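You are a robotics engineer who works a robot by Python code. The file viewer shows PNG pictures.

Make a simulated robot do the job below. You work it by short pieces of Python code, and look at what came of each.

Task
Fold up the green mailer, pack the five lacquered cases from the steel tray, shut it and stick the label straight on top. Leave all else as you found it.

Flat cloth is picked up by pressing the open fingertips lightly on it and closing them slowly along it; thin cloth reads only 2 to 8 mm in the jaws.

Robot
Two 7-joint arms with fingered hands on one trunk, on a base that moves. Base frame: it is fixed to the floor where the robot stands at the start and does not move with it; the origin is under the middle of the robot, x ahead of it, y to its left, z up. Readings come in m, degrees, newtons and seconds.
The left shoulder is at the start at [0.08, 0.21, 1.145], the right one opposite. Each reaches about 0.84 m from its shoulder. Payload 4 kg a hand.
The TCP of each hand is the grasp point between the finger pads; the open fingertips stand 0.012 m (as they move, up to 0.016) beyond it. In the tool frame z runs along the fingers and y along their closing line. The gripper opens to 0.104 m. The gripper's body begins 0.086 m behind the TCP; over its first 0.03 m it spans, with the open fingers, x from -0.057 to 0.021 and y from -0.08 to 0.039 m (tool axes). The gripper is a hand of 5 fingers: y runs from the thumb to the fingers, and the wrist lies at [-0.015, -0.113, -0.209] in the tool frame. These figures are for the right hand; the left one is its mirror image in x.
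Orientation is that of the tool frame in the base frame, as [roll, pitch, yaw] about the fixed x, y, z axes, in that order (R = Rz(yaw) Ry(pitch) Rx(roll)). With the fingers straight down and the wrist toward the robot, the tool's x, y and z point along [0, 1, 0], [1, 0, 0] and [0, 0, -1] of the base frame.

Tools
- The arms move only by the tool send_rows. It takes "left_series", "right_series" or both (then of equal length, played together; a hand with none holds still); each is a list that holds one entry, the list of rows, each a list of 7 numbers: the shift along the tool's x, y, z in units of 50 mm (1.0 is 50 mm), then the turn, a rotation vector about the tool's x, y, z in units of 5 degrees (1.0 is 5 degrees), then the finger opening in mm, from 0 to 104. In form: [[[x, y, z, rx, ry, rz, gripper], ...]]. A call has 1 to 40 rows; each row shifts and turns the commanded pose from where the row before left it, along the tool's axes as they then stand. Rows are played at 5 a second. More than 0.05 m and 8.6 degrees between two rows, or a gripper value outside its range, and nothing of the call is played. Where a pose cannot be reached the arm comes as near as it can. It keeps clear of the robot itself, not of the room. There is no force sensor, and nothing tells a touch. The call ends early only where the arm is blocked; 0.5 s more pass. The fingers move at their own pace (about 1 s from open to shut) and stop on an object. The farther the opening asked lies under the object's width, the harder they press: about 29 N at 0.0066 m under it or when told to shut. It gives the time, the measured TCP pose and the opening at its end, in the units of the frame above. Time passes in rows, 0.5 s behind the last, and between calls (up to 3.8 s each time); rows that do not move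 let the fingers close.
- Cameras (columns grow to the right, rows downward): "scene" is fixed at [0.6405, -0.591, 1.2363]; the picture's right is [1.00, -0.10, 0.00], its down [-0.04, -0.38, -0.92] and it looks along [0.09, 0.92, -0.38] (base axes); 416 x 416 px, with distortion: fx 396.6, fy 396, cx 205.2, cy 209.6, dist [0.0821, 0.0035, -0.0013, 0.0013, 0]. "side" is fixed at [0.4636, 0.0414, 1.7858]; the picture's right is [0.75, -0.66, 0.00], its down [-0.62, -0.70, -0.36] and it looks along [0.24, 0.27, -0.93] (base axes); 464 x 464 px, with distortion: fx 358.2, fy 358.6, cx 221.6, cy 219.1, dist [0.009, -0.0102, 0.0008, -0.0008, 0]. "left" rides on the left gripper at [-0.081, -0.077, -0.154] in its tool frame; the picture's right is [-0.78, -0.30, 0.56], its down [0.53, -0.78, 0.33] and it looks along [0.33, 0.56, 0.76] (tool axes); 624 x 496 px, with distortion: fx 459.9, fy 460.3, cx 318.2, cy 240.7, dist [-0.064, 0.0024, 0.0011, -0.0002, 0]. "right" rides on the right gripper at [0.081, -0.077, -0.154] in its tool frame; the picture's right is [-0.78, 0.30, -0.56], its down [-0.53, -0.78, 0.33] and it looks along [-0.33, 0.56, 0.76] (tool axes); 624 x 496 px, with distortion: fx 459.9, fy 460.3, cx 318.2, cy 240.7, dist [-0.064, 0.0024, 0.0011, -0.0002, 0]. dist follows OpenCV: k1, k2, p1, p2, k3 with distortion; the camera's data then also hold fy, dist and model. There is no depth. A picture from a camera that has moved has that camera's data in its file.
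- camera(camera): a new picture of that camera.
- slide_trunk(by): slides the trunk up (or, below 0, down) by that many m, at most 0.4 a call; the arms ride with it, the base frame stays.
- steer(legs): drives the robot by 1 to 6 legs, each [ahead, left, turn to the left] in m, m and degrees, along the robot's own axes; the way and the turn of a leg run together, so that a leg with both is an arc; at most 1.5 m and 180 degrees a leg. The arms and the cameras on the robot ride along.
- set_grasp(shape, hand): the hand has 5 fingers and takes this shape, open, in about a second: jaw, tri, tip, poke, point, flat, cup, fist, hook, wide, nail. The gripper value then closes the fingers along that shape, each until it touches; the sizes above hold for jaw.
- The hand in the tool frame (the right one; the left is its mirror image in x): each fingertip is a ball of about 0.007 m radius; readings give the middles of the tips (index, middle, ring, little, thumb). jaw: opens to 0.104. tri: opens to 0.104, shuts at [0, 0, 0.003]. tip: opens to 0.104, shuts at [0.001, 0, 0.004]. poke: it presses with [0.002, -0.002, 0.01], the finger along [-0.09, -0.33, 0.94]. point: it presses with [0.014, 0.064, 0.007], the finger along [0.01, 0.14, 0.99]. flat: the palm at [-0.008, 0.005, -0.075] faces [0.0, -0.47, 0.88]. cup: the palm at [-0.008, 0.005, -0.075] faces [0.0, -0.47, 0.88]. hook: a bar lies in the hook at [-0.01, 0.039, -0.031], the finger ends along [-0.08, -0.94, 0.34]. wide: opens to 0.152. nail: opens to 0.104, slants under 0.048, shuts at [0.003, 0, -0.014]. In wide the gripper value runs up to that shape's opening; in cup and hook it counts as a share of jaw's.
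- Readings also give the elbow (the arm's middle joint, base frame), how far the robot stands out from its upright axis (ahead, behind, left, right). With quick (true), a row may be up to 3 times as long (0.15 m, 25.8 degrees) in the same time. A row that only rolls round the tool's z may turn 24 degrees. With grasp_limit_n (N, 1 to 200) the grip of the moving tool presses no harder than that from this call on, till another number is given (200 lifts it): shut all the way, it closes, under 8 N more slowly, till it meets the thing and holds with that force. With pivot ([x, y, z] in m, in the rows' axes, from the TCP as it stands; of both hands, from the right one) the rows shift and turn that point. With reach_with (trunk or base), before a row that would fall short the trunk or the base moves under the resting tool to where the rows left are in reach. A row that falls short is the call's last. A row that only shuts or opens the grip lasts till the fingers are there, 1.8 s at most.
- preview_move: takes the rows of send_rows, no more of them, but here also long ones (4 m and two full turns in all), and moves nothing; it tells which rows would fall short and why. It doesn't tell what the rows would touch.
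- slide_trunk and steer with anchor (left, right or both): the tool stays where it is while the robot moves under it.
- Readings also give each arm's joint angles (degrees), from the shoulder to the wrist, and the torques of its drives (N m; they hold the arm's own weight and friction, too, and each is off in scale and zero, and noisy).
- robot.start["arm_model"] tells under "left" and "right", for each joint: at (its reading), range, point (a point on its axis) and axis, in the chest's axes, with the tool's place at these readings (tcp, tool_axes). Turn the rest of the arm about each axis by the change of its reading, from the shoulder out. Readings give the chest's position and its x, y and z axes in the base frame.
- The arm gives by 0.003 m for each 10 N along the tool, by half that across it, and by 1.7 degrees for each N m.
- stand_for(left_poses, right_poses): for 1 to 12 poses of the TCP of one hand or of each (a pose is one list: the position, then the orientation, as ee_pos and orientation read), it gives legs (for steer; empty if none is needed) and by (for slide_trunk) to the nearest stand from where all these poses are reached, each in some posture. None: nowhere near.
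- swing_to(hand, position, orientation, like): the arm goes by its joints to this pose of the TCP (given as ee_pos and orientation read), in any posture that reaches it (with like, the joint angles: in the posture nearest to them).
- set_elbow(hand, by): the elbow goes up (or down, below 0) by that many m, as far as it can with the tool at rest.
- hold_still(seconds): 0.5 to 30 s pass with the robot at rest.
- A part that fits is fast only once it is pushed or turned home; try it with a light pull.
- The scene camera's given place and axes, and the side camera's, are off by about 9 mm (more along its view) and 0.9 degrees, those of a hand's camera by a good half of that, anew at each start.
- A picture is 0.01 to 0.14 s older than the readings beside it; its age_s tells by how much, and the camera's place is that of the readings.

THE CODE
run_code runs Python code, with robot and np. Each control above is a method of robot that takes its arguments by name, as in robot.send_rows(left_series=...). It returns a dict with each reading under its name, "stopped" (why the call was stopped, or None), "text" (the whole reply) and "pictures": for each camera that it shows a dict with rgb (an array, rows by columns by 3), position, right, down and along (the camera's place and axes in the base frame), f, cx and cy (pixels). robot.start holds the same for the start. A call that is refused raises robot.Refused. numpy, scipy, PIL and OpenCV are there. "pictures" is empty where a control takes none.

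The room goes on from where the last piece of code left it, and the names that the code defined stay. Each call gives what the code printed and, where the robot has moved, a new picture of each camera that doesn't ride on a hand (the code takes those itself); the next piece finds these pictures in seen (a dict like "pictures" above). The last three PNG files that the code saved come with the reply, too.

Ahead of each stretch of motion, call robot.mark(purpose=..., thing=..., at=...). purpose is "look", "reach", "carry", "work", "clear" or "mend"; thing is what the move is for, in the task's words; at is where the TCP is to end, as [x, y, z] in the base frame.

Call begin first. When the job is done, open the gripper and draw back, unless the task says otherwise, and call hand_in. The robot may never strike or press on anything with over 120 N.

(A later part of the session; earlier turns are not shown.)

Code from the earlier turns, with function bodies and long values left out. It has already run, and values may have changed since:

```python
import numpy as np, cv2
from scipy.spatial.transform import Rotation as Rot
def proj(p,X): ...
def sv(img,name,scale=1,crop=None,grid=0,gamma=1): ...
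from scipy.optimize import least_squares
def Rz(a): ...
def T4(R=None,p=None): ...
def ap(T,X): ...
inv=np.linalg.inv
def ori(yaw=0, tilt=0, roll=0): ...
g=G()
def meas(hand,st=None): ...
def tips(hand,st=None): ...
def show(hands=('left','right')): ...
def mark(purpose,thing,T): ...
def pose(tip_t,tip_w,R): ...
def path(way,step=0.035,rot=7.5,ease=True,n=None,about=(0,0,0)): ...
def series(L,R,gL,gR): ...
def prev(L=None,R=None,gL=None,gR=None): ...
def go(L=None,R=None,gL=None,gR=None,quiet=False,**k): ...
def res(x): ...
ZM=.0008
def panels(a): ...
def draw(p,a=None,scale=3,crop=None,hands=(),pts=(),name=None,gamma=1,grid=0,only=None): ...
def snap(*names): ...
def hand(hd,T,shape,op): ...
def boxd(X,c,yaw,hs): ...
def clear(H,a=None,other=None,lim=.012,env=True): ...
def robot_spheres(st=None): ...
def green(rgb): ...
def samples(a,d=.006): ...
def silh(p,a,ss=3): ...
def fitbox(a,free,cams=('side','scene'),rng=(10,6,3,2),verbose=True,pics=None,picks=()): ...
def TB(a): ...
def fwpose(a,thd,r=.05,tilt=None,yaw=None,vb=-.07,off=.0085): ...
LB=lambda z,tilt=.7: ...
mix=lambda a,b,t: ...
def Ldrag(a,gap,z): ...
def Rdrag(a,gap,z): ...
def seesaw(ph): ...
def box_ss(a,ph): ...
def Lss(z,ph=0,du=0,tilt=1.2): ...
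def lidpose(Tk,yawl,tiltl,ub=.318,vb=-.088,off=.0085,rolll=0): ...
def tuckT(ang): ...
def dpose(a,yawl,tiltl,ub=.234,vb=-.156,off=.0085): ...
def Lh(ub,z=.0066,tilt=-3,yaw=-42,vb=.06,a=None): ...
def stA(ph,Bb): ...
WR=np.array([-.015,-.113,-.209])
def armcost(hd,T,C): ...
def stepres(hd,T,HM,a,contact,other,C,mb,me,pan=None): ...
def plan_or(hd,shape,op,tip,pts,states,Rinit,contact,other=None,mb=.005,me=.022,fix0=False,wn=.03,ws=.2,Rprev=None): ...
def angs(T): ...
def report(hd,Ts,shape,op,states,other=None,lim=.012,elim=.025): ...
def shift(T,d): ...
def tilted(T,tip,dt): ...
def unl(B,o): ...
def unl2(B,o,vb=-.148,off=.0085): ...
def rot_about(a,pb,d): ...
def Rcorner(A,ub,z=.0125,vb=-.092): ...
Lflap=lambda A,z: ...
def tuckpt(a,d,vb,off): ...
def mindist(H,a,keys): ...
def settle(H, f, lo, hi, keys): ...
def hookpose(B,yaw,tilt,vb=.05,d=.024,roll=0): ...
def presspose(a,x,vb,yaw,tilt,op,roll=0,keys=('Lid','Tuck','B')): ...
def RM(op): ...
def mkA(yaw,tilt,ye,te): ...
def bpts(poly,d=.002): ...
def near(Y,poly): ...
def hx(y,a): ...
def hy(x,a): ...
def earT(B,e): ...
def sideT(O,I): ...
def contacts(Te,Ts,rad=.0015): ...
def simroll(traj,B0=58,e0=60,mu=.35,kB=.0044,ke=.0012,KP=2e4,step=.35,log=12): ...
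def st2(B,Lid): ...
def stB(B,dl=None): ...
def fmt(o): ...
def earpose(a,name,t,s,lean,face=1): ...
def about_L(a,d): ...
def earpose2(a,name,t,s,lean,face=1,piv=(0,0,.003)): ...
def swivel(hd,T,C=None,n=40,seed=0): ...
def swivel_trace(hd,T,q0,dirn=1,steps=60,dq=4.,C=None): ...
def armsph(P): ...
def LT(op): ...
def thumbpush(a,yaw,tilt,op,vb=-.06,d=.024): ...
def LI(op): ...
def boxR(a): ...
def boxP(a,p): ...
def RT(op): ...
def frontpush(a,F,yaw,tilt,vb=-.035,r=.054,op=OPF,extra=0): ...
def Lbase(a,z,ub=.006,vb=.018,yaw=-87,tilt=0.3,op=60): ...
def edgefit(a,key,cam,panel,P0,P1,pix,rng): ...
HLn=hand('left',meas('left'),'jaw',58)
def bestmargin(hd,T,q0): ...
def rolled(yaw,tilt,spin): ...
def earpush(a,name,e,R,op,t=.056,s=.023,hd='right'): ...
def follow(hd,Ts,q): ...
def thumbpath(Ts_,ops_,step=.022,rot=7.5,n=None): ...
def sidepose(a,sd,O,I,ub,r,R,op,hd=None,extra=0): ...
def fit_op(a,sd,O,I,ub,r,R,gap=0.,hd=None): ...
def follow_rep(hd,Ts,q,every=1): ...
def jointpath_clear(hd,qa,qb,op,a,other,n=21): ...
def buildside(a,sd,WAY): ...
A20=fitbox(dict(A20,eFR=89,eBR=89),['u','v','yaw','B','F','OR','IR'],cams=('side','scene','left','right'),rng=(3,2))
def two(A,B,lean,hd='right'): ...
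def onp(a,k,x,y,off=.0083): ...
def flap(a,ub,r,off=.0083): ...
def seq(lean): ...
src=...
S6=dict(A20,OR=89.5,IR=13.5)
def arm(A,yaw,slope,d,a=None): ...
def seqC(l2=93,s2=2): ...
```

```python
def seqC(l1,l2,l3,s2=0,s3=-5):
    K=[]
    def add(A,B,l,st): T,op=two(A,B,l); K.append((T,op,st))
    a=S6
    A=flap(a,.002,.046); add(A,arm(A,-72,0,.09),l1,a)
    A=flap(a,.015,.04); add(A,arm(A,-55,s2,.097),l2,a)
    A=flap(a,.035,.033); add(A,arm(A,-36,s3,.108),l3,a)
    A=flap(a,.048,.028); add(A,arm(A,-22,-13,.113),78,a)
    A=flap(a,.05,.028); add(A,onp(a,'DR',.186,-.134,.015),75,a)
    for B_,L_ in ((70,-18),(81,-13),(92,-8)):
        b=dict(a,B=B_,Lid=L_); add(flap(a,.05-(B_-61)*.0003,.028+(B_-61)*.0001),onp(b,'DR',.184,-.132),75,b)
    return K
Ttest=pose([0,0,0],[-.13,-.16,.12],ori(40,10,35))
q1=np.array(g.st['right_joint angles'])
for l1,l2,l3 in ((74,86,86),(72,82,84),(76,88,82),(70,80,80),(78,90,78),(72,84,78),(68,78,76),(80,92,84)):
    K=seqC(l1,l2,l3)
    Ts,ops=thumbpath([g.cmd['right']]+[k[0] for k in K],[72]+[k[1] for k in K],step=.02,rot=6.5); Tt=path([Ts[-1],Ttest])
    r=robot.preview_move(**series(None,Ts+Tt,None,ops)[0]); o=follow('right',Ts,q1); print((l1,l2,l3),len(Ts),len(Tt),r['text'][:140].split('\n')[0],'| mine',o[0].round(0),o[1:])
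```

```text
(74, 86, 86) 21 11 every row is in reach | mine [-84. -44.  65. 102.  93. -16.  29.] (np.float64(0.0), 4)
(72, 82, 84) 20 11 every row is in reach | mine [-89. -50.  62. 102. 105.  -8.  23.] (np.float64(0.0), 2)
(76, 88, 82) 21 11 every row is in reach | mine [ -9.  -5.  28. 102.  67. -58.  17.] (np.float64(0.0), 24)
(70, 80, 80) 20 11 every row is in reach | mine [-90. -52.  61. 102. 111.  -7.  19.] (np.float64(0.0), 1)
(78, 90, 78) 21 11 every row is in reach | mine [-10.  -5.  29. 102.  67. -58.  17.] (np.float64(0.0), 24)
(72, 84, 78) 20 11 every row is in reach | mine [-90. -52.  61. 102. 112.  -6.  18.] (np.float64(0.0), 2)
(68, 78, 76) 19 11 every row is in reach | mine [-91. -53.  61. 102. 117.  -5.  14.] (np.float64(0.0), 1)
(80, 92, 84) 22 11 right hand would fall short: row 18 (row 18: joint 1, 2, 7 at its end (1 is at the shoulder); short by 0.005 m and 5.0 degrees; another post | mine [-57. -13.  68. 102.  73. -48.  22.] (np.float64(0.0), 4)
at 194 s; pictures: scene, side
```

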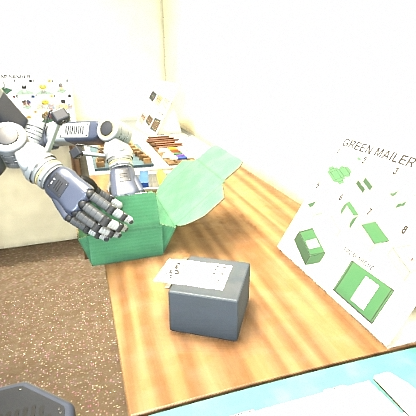

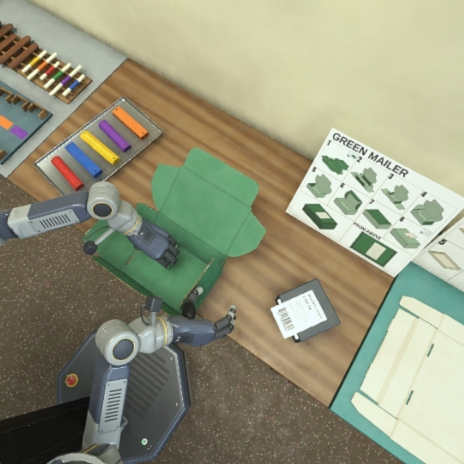

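```python
K=seqC(76,88,81)
report('right',[k[0] for k in K],'jaw',[k[1] for k in K],[k[2] for k in K],HLn,lim=.008,elim=.04)
Ts,ops=thumbpath([g.cmd['right']]+[k[0] for k in K[:5]],[72]+[k[1] for k in K[:5]],step=.02,rot=6.5)
T2,o2=thumbpath([k[0] for k in K[4:]],[k[1] for k in K[4:]],step=.02,rot=4)
r=prev(R=Ts+T2+path([T2[-1],Ttest]))
if 'short' not in r['text']:
    mark('mend','back wall of the green mailer',Ts[-1])
    go(R=Ts,gR=ops); snap('right','scene','side','left')
    A21=fitbox(S6,['u','v','yaw','B','Lid','F','OR','IR'],cams=('side','scene','left'),rng=(6,4,3,2))
    draw(g.pics['scene'],A21,6,(50,150,240,310),name='b.png',gamma=1.3)
    draw(g.pics['side'],A21,4,(70,150,290,370),name='a.png')
    sv(np.hstack([np.array(draw(g.pics[c],A21,1)) for c in ('left','right')]),'c.png')
```

```text
0 (-87, -14, 76) {'IR': ('t3', 0.9)}
1 (-116, -60, 86) {'IR': ('t3', 0.9)}
2 (-78, -42, 78) {'IR': ('t3', 0.9), 'disp': ('m1', 34.9), 'label': ('palm', 22.5)}
3 (-74, -53, 70) {'IR': ('t3', 0.8), 'DR': ('i3', 4.2), 'disp': ('palm', 20.7), 'label': ('palm', 19.7)}
4 (-60, -53, 65) {'IR': ('t3', 0.6), 'DR': ('i2', -1.5), 'disp': ('palm', 24.9), 'label': ('palm', 17.8)}
5 (-51, -42, 70) {'IR': ('t3', 0.4), 'DR': ('i2', -3.1), 'disp': ('palm', 31.1), 'label': ('palm', 23.2)}
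6 (-43, -31, 72) {'IR': ('t3', 0.2), 'DR': ('i3', 0.6), 'disp': ('palm', 38.2), 'label': ('palm', 29.0)}
7 (-43, -25, 73) {'IR': ('t3', 0.0), 'DR': ('m3', -1.1), 'label': ('palm', 36.5)}
preview: every row is in reach
right fingertips at the last pose, as now bent (base frame): [[0.577, 0.199, 0.947], [0.588, 0.191, 0.938], [0.601, 0.181, 0.931], [0.616, 0.168, 0.934], [0.523, 0.133, 0.933]]
t 198.1 stopped None chest [-0.56   0.002  0.394]
right tcp [-0.0388 -0.147   0.0889] err [-0.1 -1.3  0.2] [-0.2 -0.1  0.2] gap 0.0433 q [1.1, 14.4, 25.2, 86.2, 57.5, -79.9, 21.8] elbow [-0.423 -0.2    0.098]
   tips [[-0.0094, -0.1453, 0.0832], [-0.012, -0.1516, 0.0676], [-0.0168, -0.1573, 0.0519], [-0.021, -0.1729, 0.0415], [-0.057, -0.1418, 0.0961]]
   tool tips [[0.0058, 0.029, 0.0051], [-0.0107, 0.0327, 0.0028], [-0.0279, 0.0344, 0.001], [-0.0422, 0.0363, -0.0117], [0.0011, -0.0201, 0.002]] tau [0.05, 8.7, -0.82, 6.26, 1.31, 0.17, -0.26]
fit {'u': (-151.4, 0.6), 'v': (-13.5, 0.3), 'yaw': (-7.2, 0.1), 'B': (71.2, 0.8), 'Lid': (-26.0, 1.0), 'F': (72.3, 0.5), 'OR': (99.6, 2.0), 'IR': (-20.2, 15.3)} [('side', 223, 0.92), ('scene', 79, 1.14), ('left', 18, 1.38)]
at 199 s; pictures: scene, side, b.png, a.png, c.png
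```

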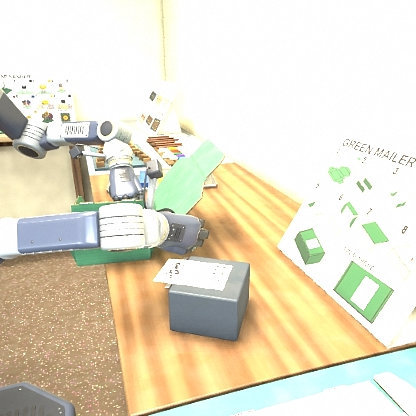

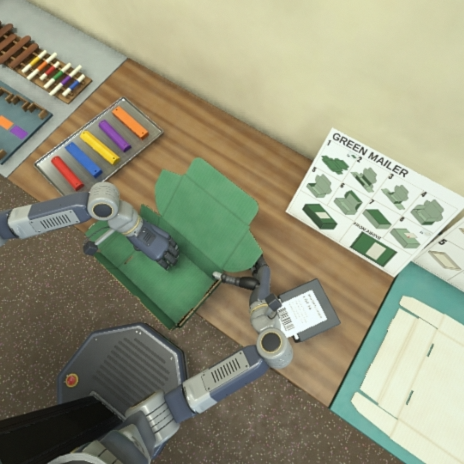

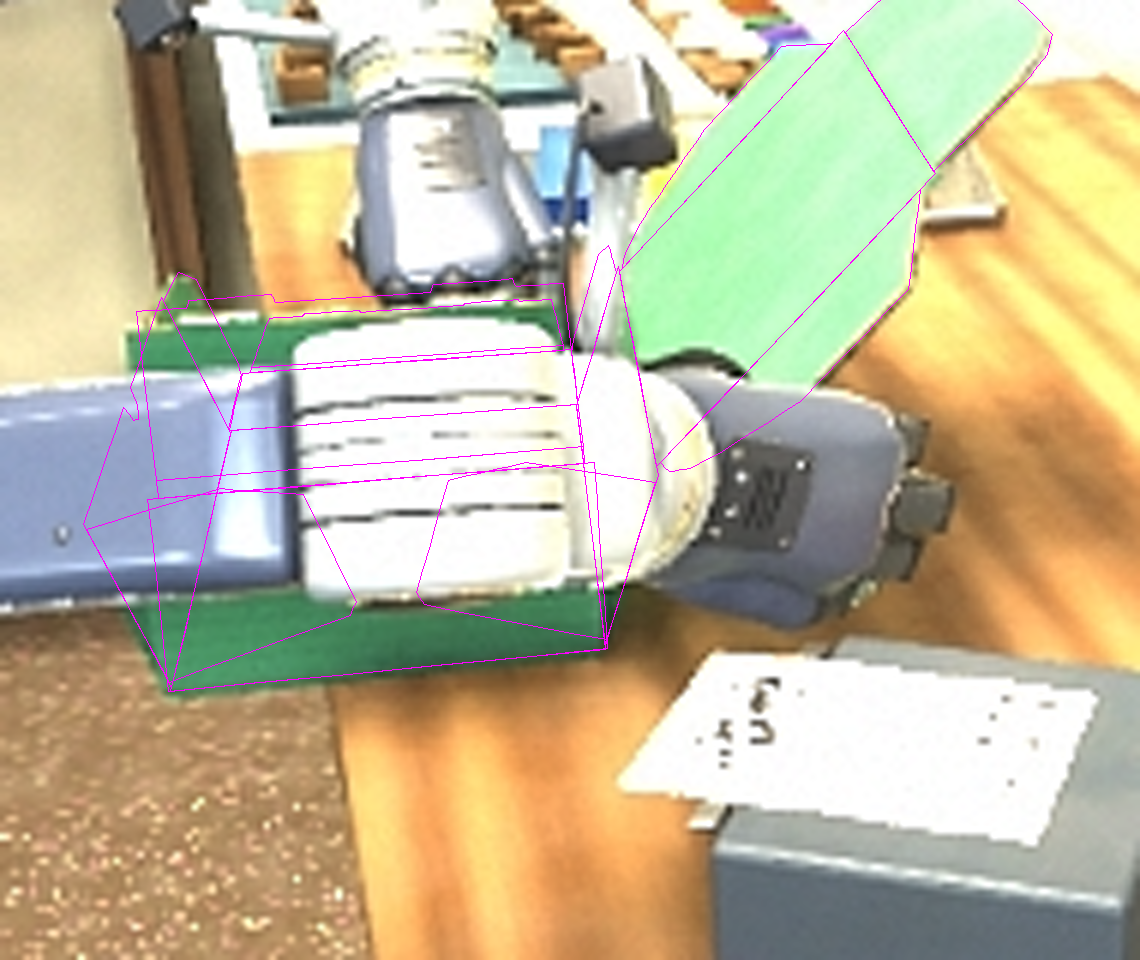

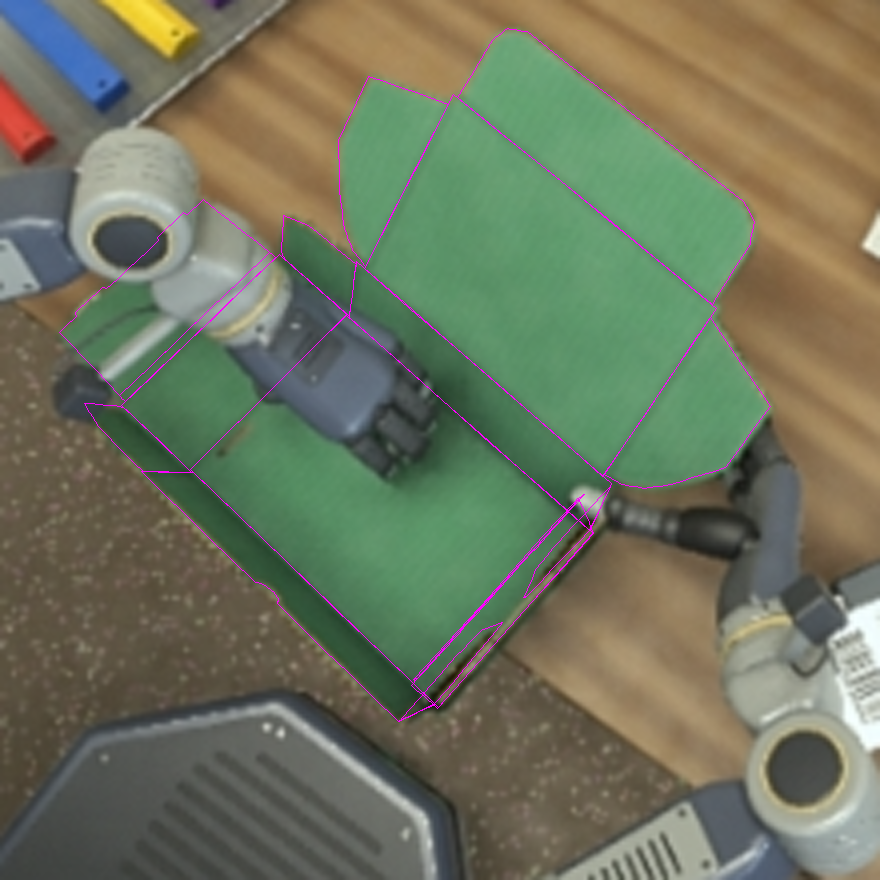

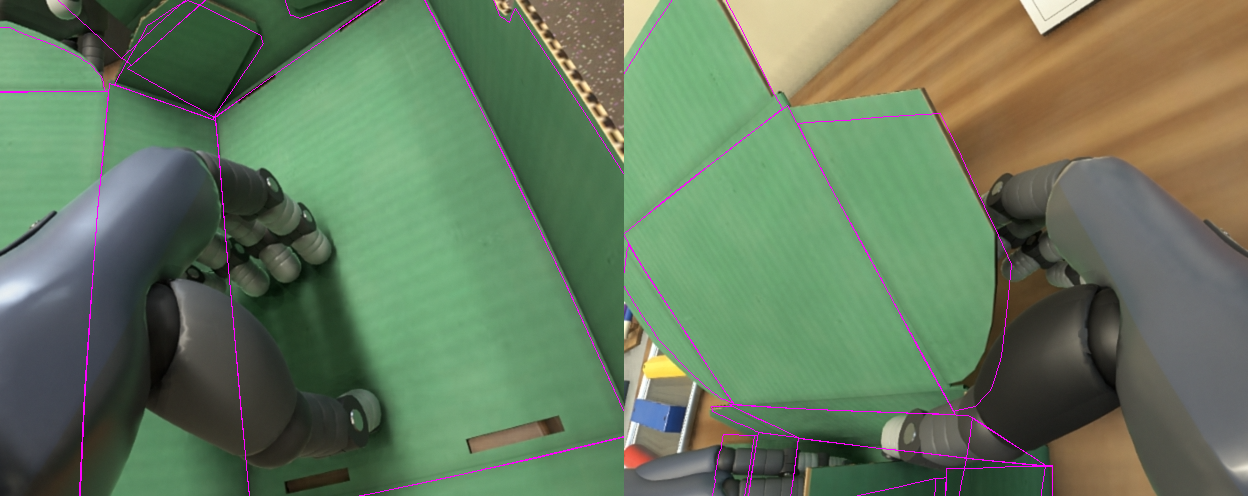

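```python
print(np.round(ops,0)); print(r['text'][:100]); print(g.st['text'][:1500])
sv(g.pics['side']['rgb'],'a.png',8,(150,240,280,350),gamma=.8)
sv(g.pics['right']['rgb'],'b.png',3,(100,300,500,496),gamma=.7)
sv(g.pics['left']['rgb'],'c.png',3,(0,0,420,160),gamma=.7)
```

```text
[72. 73. 73. 74. 75. 76. 78. 81. 83. 86. 90. 93. 95. 97. 96. 93. 91. 91.]
every row is in reach
right fingertips at the last pose, as now bent (base frame): [[0.577, 0.199, 0
time: 198.1
left_ee_pos: [0.5087, 0.3586, 0.8341]
left_orientation: [-179.9, -0.2, 15.1]
left_finger_gap: 0.058
left_shape: jaw
left_fingertips: [[-0.006, 0.0336, 0.0032], [0.011, 0.0359, 0.0032], [0.0272, 0.0369, -0.0003], [0.0421, 0.04, -0.012], [0.0, -0.0365, 0.0032]]
left_joint angles: [40.2, 44.9, -80.1, 88.2, 71.6, -70.4, -49.8]
left_joint torques: [-0.28, 3.9, -1.87, -1.57, -1.2, -0.64, -0.27]
left_elbow: [0.2368, 0.6257, 1.0042]
right_ee_pos: [0.6391, 0.1959, 0.9099]
right_orientation: [-127.5, -65.2, 44.0]
right_finger_gap: 0.0433
right_shape: jaw
right_fingertips: [[0.0058, 0.029, 0.0051], [-0.0107, 0.0327, 0.0028], [-0.0279, 0.0344, 0.001], [-0.0422, 0.0363, -0.0117], [0.0011, -0.0201, 0.002]]
right_joint angles: [1.1, 14.4, 25.2, 86.2, 57.5, -79.9, 21.8]
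right_joint torques: [0.05, 8.7, -0.82, 6.26, 1.31, 0.17, -0.26]
right_elbow: [0.2766, 0.0576, 0.9191]
right joints allow a turn about the tool's z of: [130.0, -100.0]
trunk travel left (down, up): [-0.59, 0.25]
robot x, y, heading: [0.0979, 0.2266, 13.1]
stands out: [0.582, 0.27, 0.436, 0.396]
chest position: [0.0978, 0.223, 1.2154]
chest axes: [[0.9748, 0.223, -0.0005], [-0.223, 0.9748, 0.0003], [0.0006, -0.0002, 1.0]]
at 199 s; pictures: a.png, b.png, c.png
```

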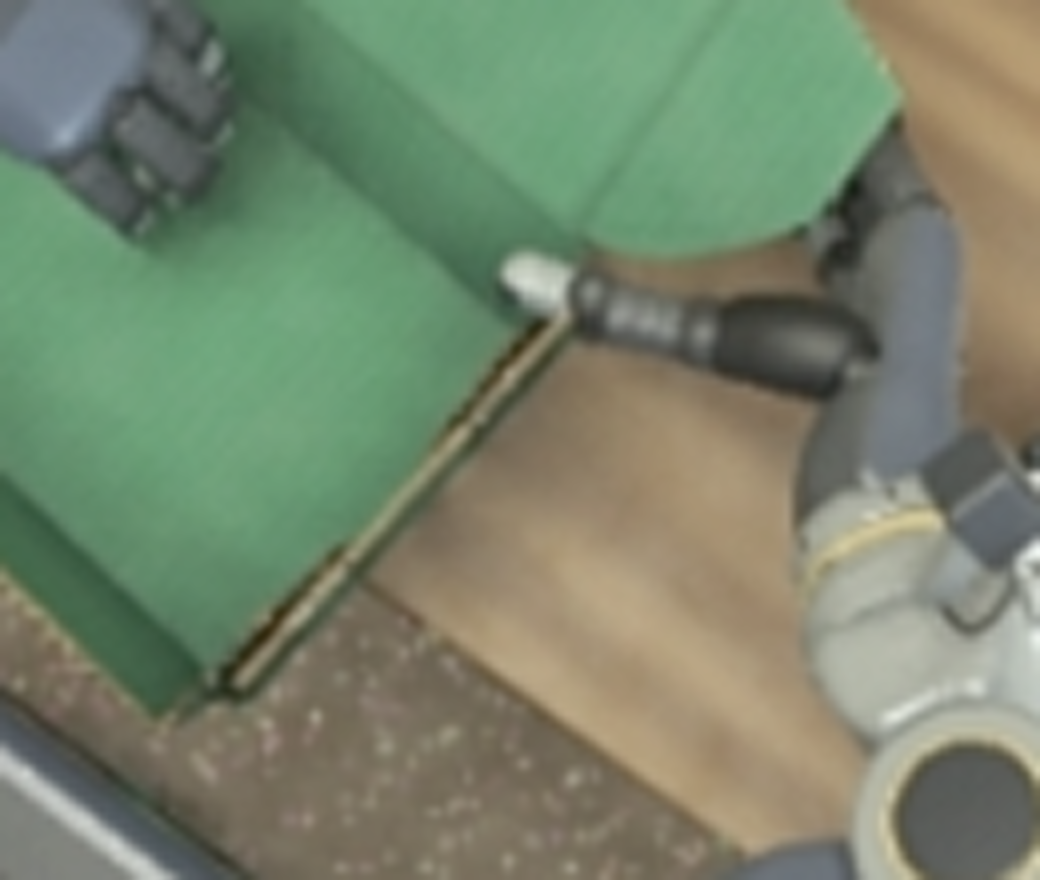

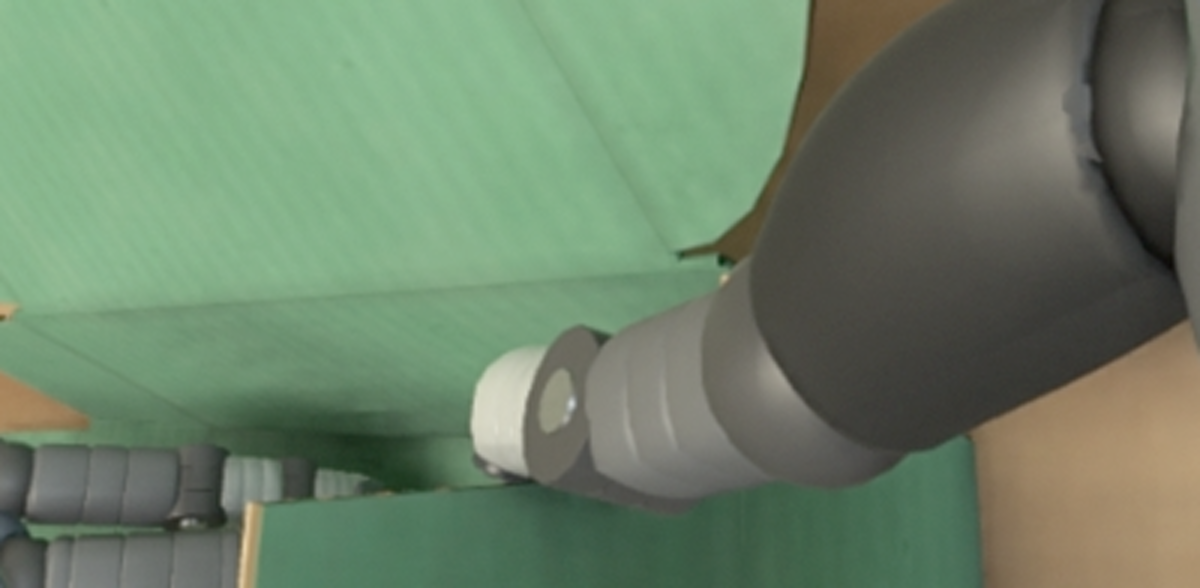

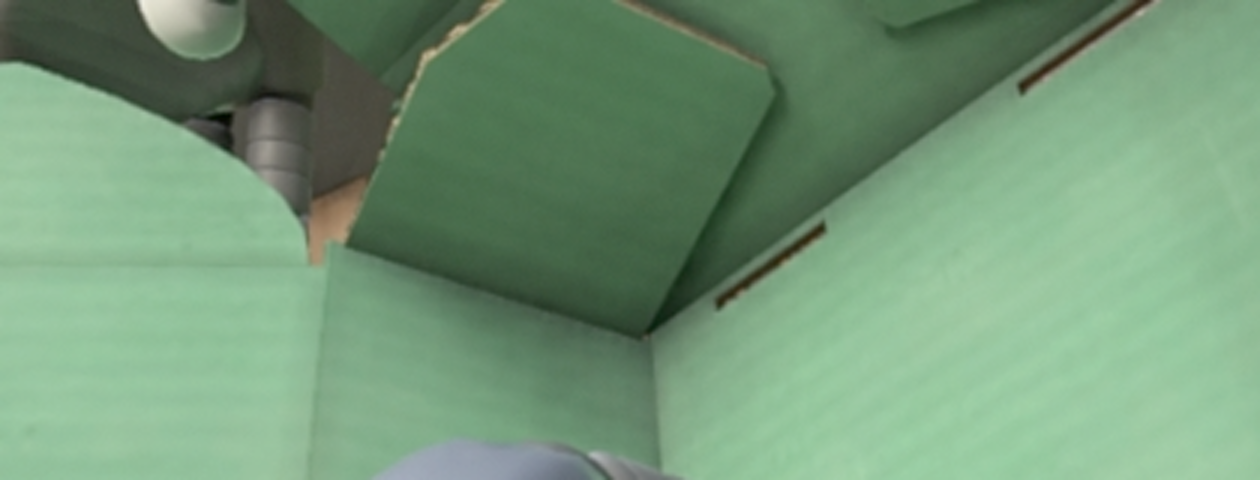

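```python
pk=[('right','IR',(.0687,-.261),np.array([100+252/3,300+505/3])),('side','IR',(-.0687,-.261),np.array([150+228/8-.4,240+688/8-.4])),('side','IR',(.0687,-.261),np.array([150+562/8-.4,240+312/8-.4]))]
g0=dict(A21,OR=76,IR=5,eBR=84,eFR=84,DR=5)
A21=fitbox(g0,['u','v','yaw','B','Lid','F','OR','IR','DR'],cams=('side','scene','left','right'),rng=(6,4,3,2),picks=pk)
Hm=hand('right',meas('right'),'jaw',38)
print(clear(Hm,A21,lim=.03,env=False)); print(ap(inv(T4(Rz(A21['yaw']),[A21['u'],A21['v'],0])),tips('right')).round(3))
draw(g.pics['side'],A21,8,(150,240,280,350),name='a.png',gamma=.8)
draw(g.pics['scene'],A21,6,(50,150,240,310),name='b.png',gamma=1.3)
sv(np.hstack([np.array(draw(g.pics[c],A21,1)) for c in ('left','right')]),'c.png')
```

```text
fit {'u': (-151.6, 0.5), 'v': (-14.0, 0.3), 'yaw': (-7.0, 0.1), 'B': (70.8, 0.7), 'Lid': (-25.7, 0.9), 'F': (72.6, 0.5), 'OR': (92.0, 0.6), 'IR': (-194.4, 0.9), 'DR': (2.6, 0.5)} [('side', 214, 0.7), ('scene', 75, 0.8), ('left', 15, 1.58), ('right', 30, 0.84)]
{'B': ('t3', 23.1), 'Lid': ('t3', 11.0), 'eBR': ('t3', 26.0), 'DR': ('t3', 9.3)}
[[ 0.157 -0.113  0.083]
 [ 0.155 -0.119  0.068]
 [ 0.151 -0.126  0.052]
 [ 0.149 -0.142  0.041]
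 [ 0.11  -0.115  0.096]]
at 199 s; pictures: a.png, b.png, c.png
```

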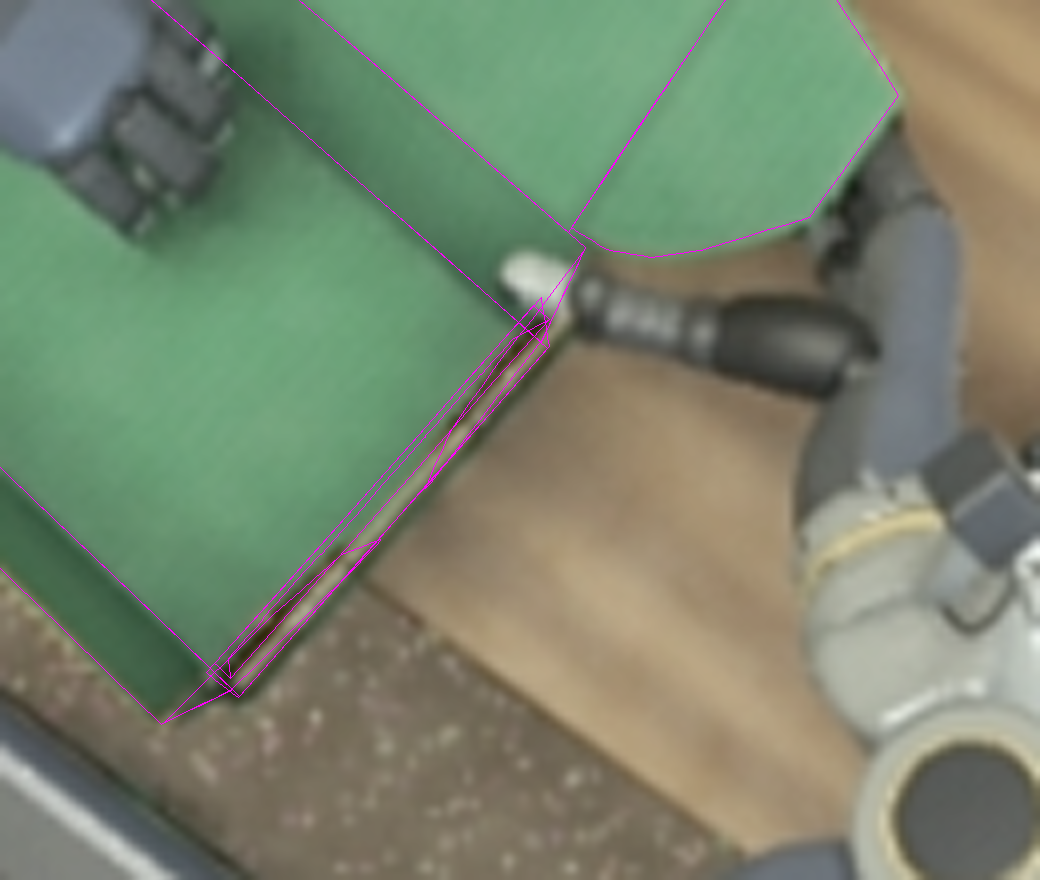

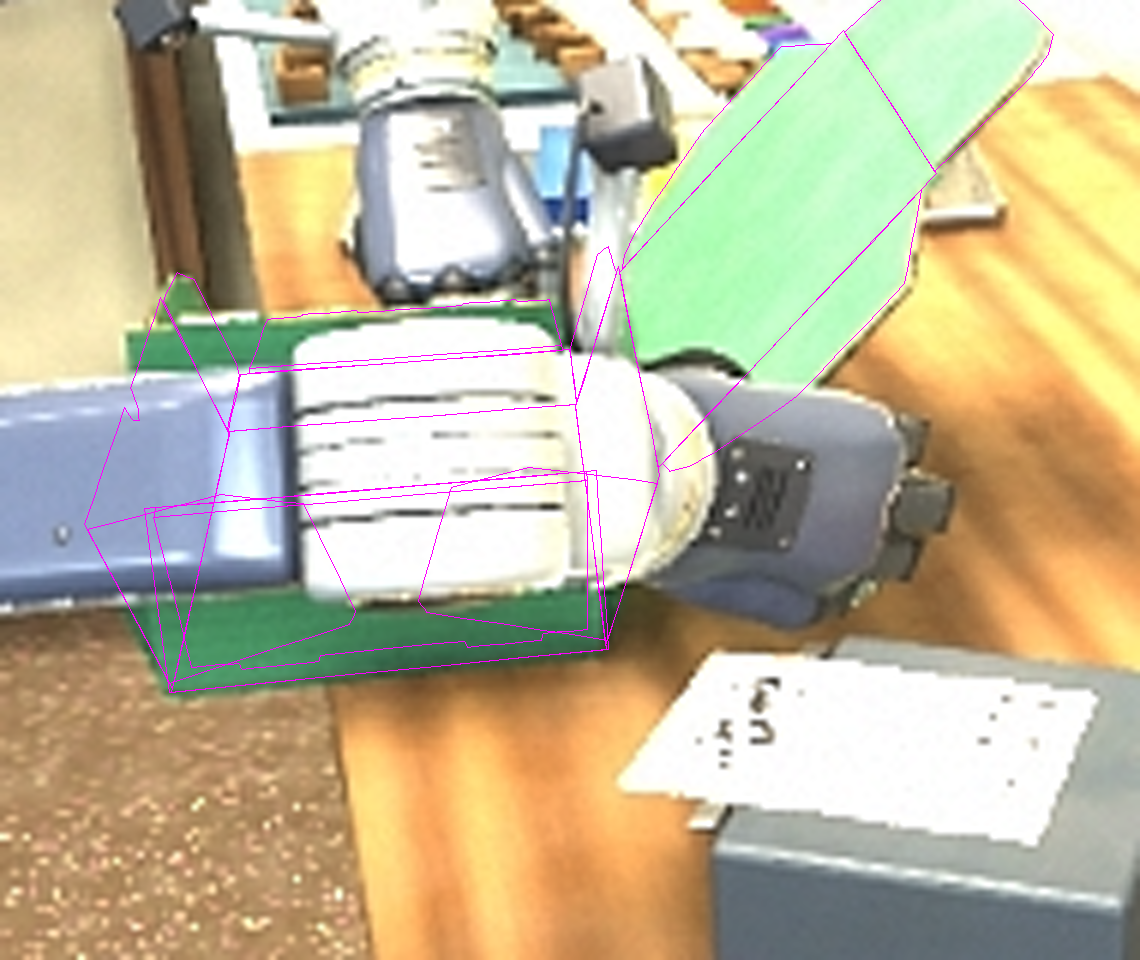

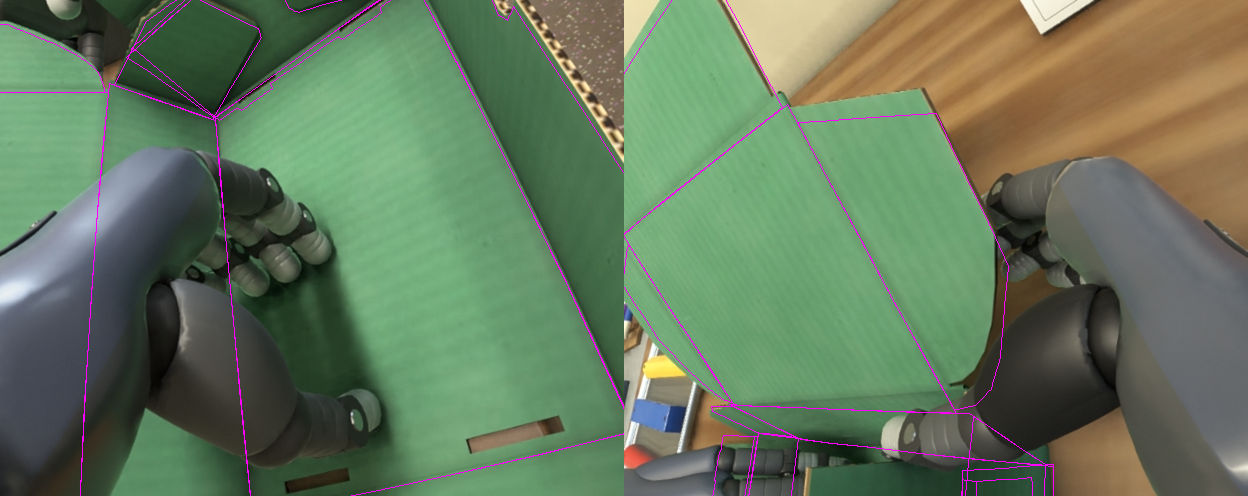

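```python
def pickfit(a,free,pk,x0):
    def res_(x):
        b=dict(a); b.update(dict(zip(free,x))); pn=panels(b)
        return np.concatenate([(proj(g.pics[c],ap(pn[k][0],[*pt,ZM]))-np.array(uv))/(1 if c in('side','scene') else 4) for c,k,pt,uv in pk])
    s=least_squares(res_,x0); print(dict(zip(free,s.x.round(1))),s.fun.round(1)); b=dict(a); b.update(dict(zip(free,[float(v) for v in s.x]))); return b
pk2=pk+[('scene','IR',(-.0687,-.261),(50+128/6-.4,150+333/6-.4)),('left','IR',(.072,-.194),(385/3,80/3))]
A21=pickfit(A21,['OR','IR'],pk2,[76,5])
print(clear(Hm,A21,lim=.04,env=False)); show(('right',))
draw(g.pics['scene'],A21,6,(50,150,240,310),name='b.png',gamma=1.3)
sv(np.hstack([np.array(draw(g.pics[c],A21,1)) for c in ('left','right')]),'c.png')
```

```text
{'OR': np.float64(79.0), 'IR': np.float64(16.1)} [ 4.7 10.1 -1.3 -4.3 -1.8 -3.5  1.  -2.5 -1.   0.9]
{'B': ('t3', 23.1), 'Lid': ('t3', 11.0), 'eBR': ('t3', 26.0), 'OR': ('t3', 31.8), 'MR': ('t2', 28.5), 'IR': ('t2', 16.5), 'DR': ('t3', 9.3)}
t 198.1 stopped None chest [-0.56   0.002  0.394]
right tcp [-0.0388 -0.147   0.0889] err [-0.1 -1.3  0.2] [-0.2 -0.1  0.2] gap 0.0433 q [1.1, 14.4, 25.2, 86.2, 57.5, -79.9, 21.8] elbow [-0.423 -0.2    0.098]
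   tips [[-0.0094, -0.1453, 0.0832], [-0.012, -0.1516, 0.0676], [-0.0168, -0.1573, 0.0519], [-0.021, -0.1729, 0.0415], [-0.057, -0.1418, 0.0961]]
   tool tips [[0.0058, 0.029, 0.0051], [-0.0107, 0.0327, 0.0028], [-0.0279, 0.0344, 0.001], [-0.0422, 0.0363, -0.0117], [0.0011, -0.0201, 0.002]] tau [0.05, 8.7, -0.82, 6.26, 1.31, 0.17, -0.26]
at 199 s; pictures: b.png, c.png
```

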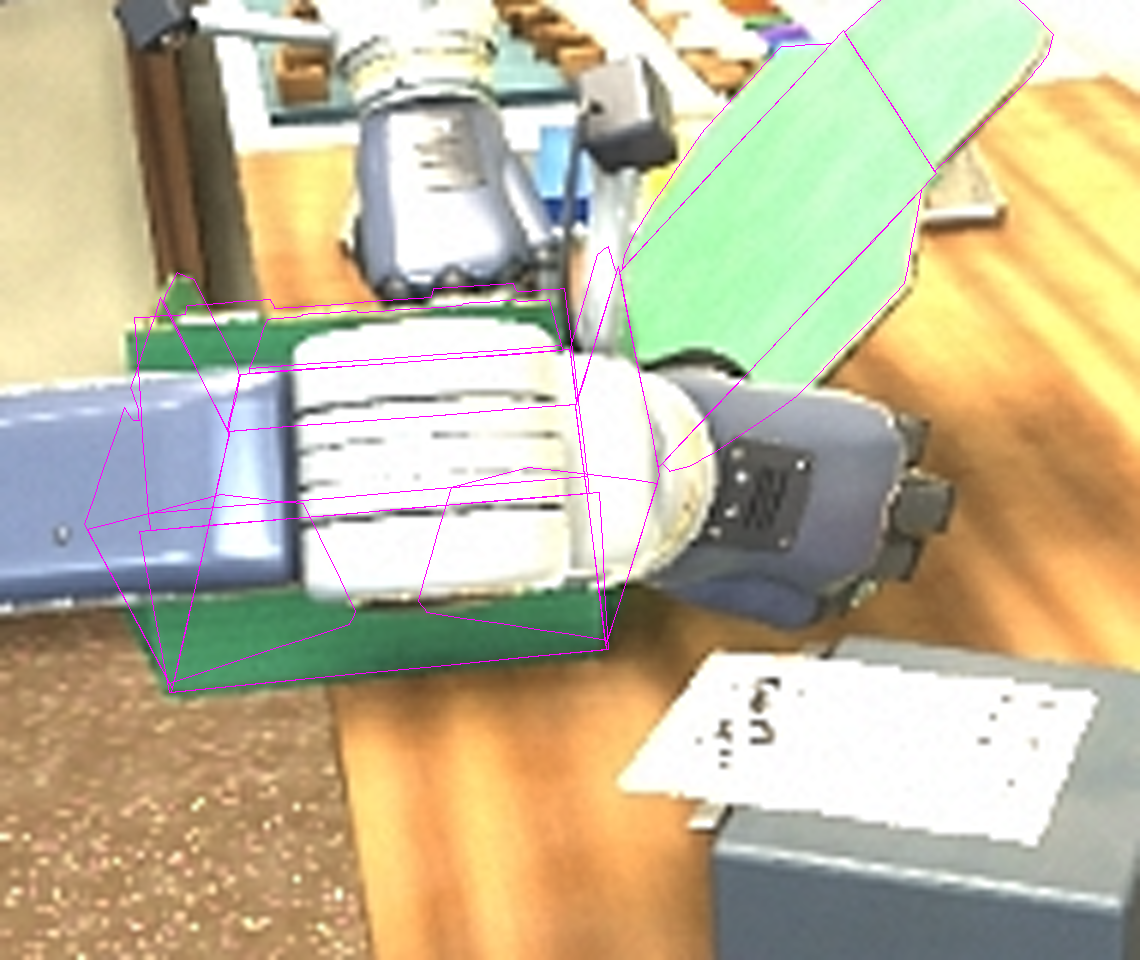

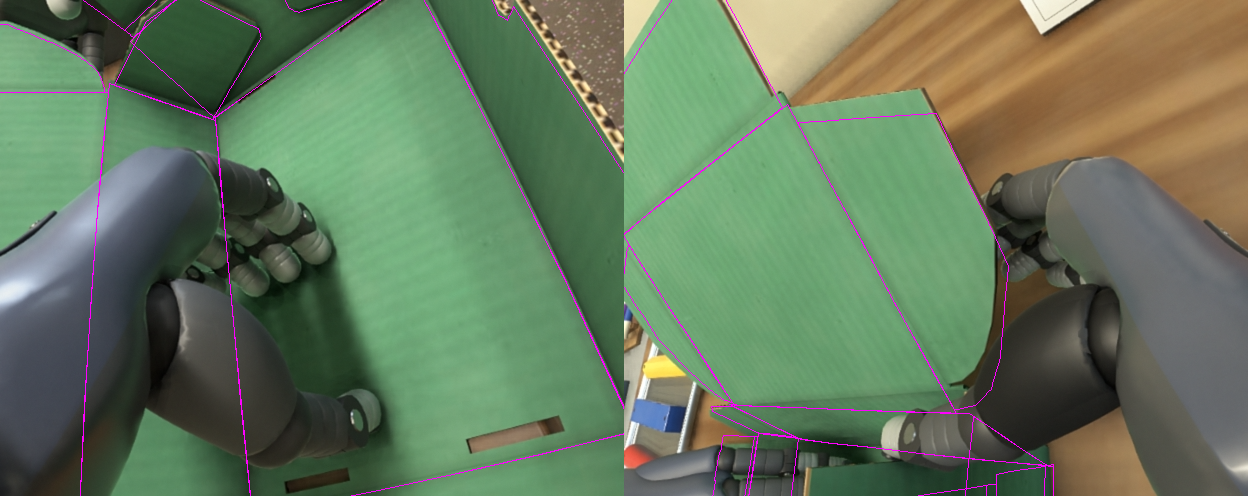

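```python
import time
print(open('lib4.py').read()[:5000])
snap()
show()
draw(g.pics['side'],None,scale=4,crop=(40,120,300,380),name='a.png')
draw(g.pics['scene'],None,scale=4,crop=(80,130,340,330),name='b.png')
draw(g.pics['right'],None,scale=1.6,name='c.png')
```

```text
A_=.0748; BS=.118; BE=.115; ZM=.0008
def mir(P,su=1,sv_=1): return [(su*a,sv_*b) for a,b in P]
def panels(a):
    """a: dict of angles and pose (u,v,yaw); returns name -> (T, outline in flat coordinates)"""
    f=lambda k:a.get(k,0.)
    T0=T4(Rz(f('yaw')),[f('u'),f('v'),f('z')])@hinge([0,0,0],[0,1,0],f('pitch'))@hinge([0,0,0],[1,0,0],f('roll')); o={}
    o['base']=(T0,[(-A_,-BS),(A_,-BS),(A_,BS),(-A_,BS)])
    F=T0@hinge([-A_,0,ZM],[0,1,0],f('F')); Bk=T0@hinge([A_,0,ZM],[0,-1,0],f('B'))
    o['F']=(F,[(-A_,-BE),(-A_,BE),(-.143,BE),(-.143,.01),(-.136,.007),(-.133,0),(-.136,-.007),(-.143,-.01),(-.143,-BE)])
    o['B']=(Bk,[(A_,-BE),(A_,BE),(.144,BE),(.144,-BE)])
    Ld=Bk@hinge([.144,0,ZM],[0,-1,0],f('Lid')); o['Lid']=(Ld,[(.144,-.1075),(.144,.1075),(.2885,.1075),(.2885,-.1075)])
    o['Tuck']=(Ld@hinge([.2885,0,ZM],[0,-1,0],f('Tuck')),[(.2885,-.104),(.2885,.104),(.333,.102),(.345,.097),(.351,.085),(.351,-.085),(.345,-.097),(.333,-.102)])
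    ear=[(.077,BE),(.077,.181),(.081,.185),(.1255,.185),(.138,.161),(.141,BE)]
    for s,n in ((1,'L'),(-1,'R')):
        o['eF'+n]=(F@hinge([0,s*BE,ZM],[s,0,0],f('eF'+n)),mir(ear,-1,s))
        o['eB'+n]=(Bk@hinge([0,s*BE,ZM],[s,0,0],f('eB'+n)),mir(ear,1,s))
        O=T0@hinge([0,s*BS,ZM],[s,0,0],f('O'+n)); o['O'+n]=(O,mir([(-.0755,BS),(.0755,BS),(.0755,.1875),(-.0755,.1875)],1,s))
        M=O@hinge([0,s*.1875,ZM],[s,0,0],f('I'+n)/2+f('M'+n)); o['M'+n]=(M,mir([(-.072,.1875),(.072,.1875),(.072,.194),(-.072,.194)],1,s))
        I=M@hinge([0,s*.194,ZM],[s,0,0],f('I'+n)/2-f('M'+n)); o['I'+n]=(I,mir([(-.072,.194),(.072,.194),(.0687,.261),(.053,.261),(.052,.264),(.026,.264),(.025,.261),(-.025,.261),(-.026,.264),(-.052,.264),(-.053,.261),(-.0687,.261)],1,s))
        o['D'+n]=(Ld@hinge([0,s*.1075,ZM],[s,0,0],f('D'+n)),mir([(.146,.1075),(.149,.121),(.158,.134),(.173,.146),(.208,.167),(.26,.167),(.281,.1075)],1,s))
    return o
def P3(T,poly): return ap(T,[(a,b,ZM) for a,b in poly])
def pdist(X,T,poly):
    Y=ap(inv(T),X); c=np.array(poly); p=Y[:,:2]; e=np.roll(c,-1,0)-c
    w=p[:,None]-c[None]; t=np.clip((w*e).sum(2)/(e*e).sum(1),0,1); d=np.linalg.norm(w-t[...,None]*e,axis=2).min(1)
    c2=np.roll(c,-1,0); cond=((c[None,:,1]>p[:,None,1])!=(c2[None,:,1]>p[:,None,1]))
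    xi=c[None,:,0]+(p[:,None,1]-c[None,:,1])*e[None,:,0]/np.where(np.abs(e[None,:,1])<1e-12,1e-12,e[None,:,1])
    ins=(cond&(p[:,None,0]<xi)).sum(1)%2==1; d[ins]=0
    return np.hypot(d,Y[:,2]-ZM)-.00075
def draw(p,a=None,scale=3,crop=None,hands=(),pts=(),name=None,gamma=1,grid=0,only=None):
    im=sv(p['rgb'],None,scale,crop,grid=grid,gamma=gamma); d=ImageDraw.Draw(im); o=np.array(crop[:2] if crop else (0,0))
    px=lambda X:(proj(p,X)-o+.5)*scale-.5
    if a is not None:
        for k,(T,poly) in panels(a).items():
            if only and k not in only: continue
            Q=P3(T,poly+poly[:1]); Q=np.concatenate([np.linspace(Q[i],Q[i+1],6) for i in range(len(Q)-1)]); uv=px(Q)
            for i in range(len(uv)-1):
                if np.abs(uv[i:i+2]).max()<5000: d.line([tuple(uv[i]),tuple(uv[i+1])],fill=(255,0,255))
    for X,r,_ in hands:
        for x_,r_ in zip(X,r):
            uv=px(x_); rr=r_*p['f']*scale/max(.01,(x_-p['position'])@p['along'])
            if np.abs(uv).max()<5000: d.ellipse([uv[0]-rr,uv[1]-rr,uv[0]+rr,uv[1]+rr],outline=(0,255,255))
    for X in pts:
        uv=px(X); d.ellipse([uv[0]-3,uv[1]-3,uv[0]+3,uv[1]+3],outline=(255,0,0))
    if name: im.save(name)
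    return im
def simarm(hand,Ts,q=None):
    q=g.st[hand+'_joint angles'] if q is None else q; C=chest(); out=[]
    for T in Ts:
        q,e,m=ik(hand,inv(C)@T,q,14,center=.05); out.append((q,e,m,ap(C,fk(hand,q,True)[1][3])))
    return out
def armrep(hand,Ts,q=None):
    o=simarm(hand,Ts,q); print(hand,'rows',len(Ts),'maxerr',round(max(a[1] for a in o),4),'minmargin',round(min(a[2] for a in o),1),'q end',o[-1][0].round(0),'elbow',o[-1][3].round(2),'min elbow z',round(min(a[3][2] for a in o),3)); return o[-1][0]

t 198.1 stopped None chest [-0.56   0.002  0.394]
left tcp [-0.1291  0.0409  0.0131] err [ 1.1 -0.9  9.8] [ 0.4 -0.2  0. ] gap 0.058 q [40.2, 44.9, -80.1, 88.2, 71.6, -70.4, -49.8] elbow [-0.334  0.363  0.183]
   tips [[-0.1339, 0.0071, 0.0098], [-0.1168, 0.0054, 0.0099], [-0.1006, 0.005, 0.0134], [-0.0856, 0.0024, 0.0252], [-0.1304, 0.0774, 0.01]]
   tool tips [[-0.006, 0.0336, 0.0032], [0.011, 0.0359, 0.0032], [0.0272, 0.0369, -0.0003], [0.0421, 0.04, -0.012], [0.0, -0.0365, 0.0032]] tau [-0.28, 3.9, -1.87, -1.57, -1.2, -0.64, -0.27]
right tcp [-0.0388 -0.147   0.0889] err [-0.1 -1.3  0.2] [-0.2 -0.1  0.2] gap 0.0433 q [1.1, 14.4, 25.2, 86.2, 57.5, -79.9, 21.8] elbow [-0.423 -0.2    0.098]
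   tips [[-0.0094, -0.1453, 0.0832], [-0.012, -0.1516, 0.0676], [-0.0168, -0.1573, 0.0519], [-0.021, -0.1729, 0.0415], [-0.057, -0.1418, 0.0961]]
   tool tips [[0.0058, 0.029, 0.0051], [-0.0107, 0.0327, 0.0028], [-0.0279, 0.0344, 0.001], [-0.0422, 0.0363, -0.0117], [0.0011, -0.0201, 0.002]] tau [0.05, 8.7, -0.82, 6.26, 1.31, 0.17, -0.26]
at 199 s; pictures: a.png, b.png, c.png
```

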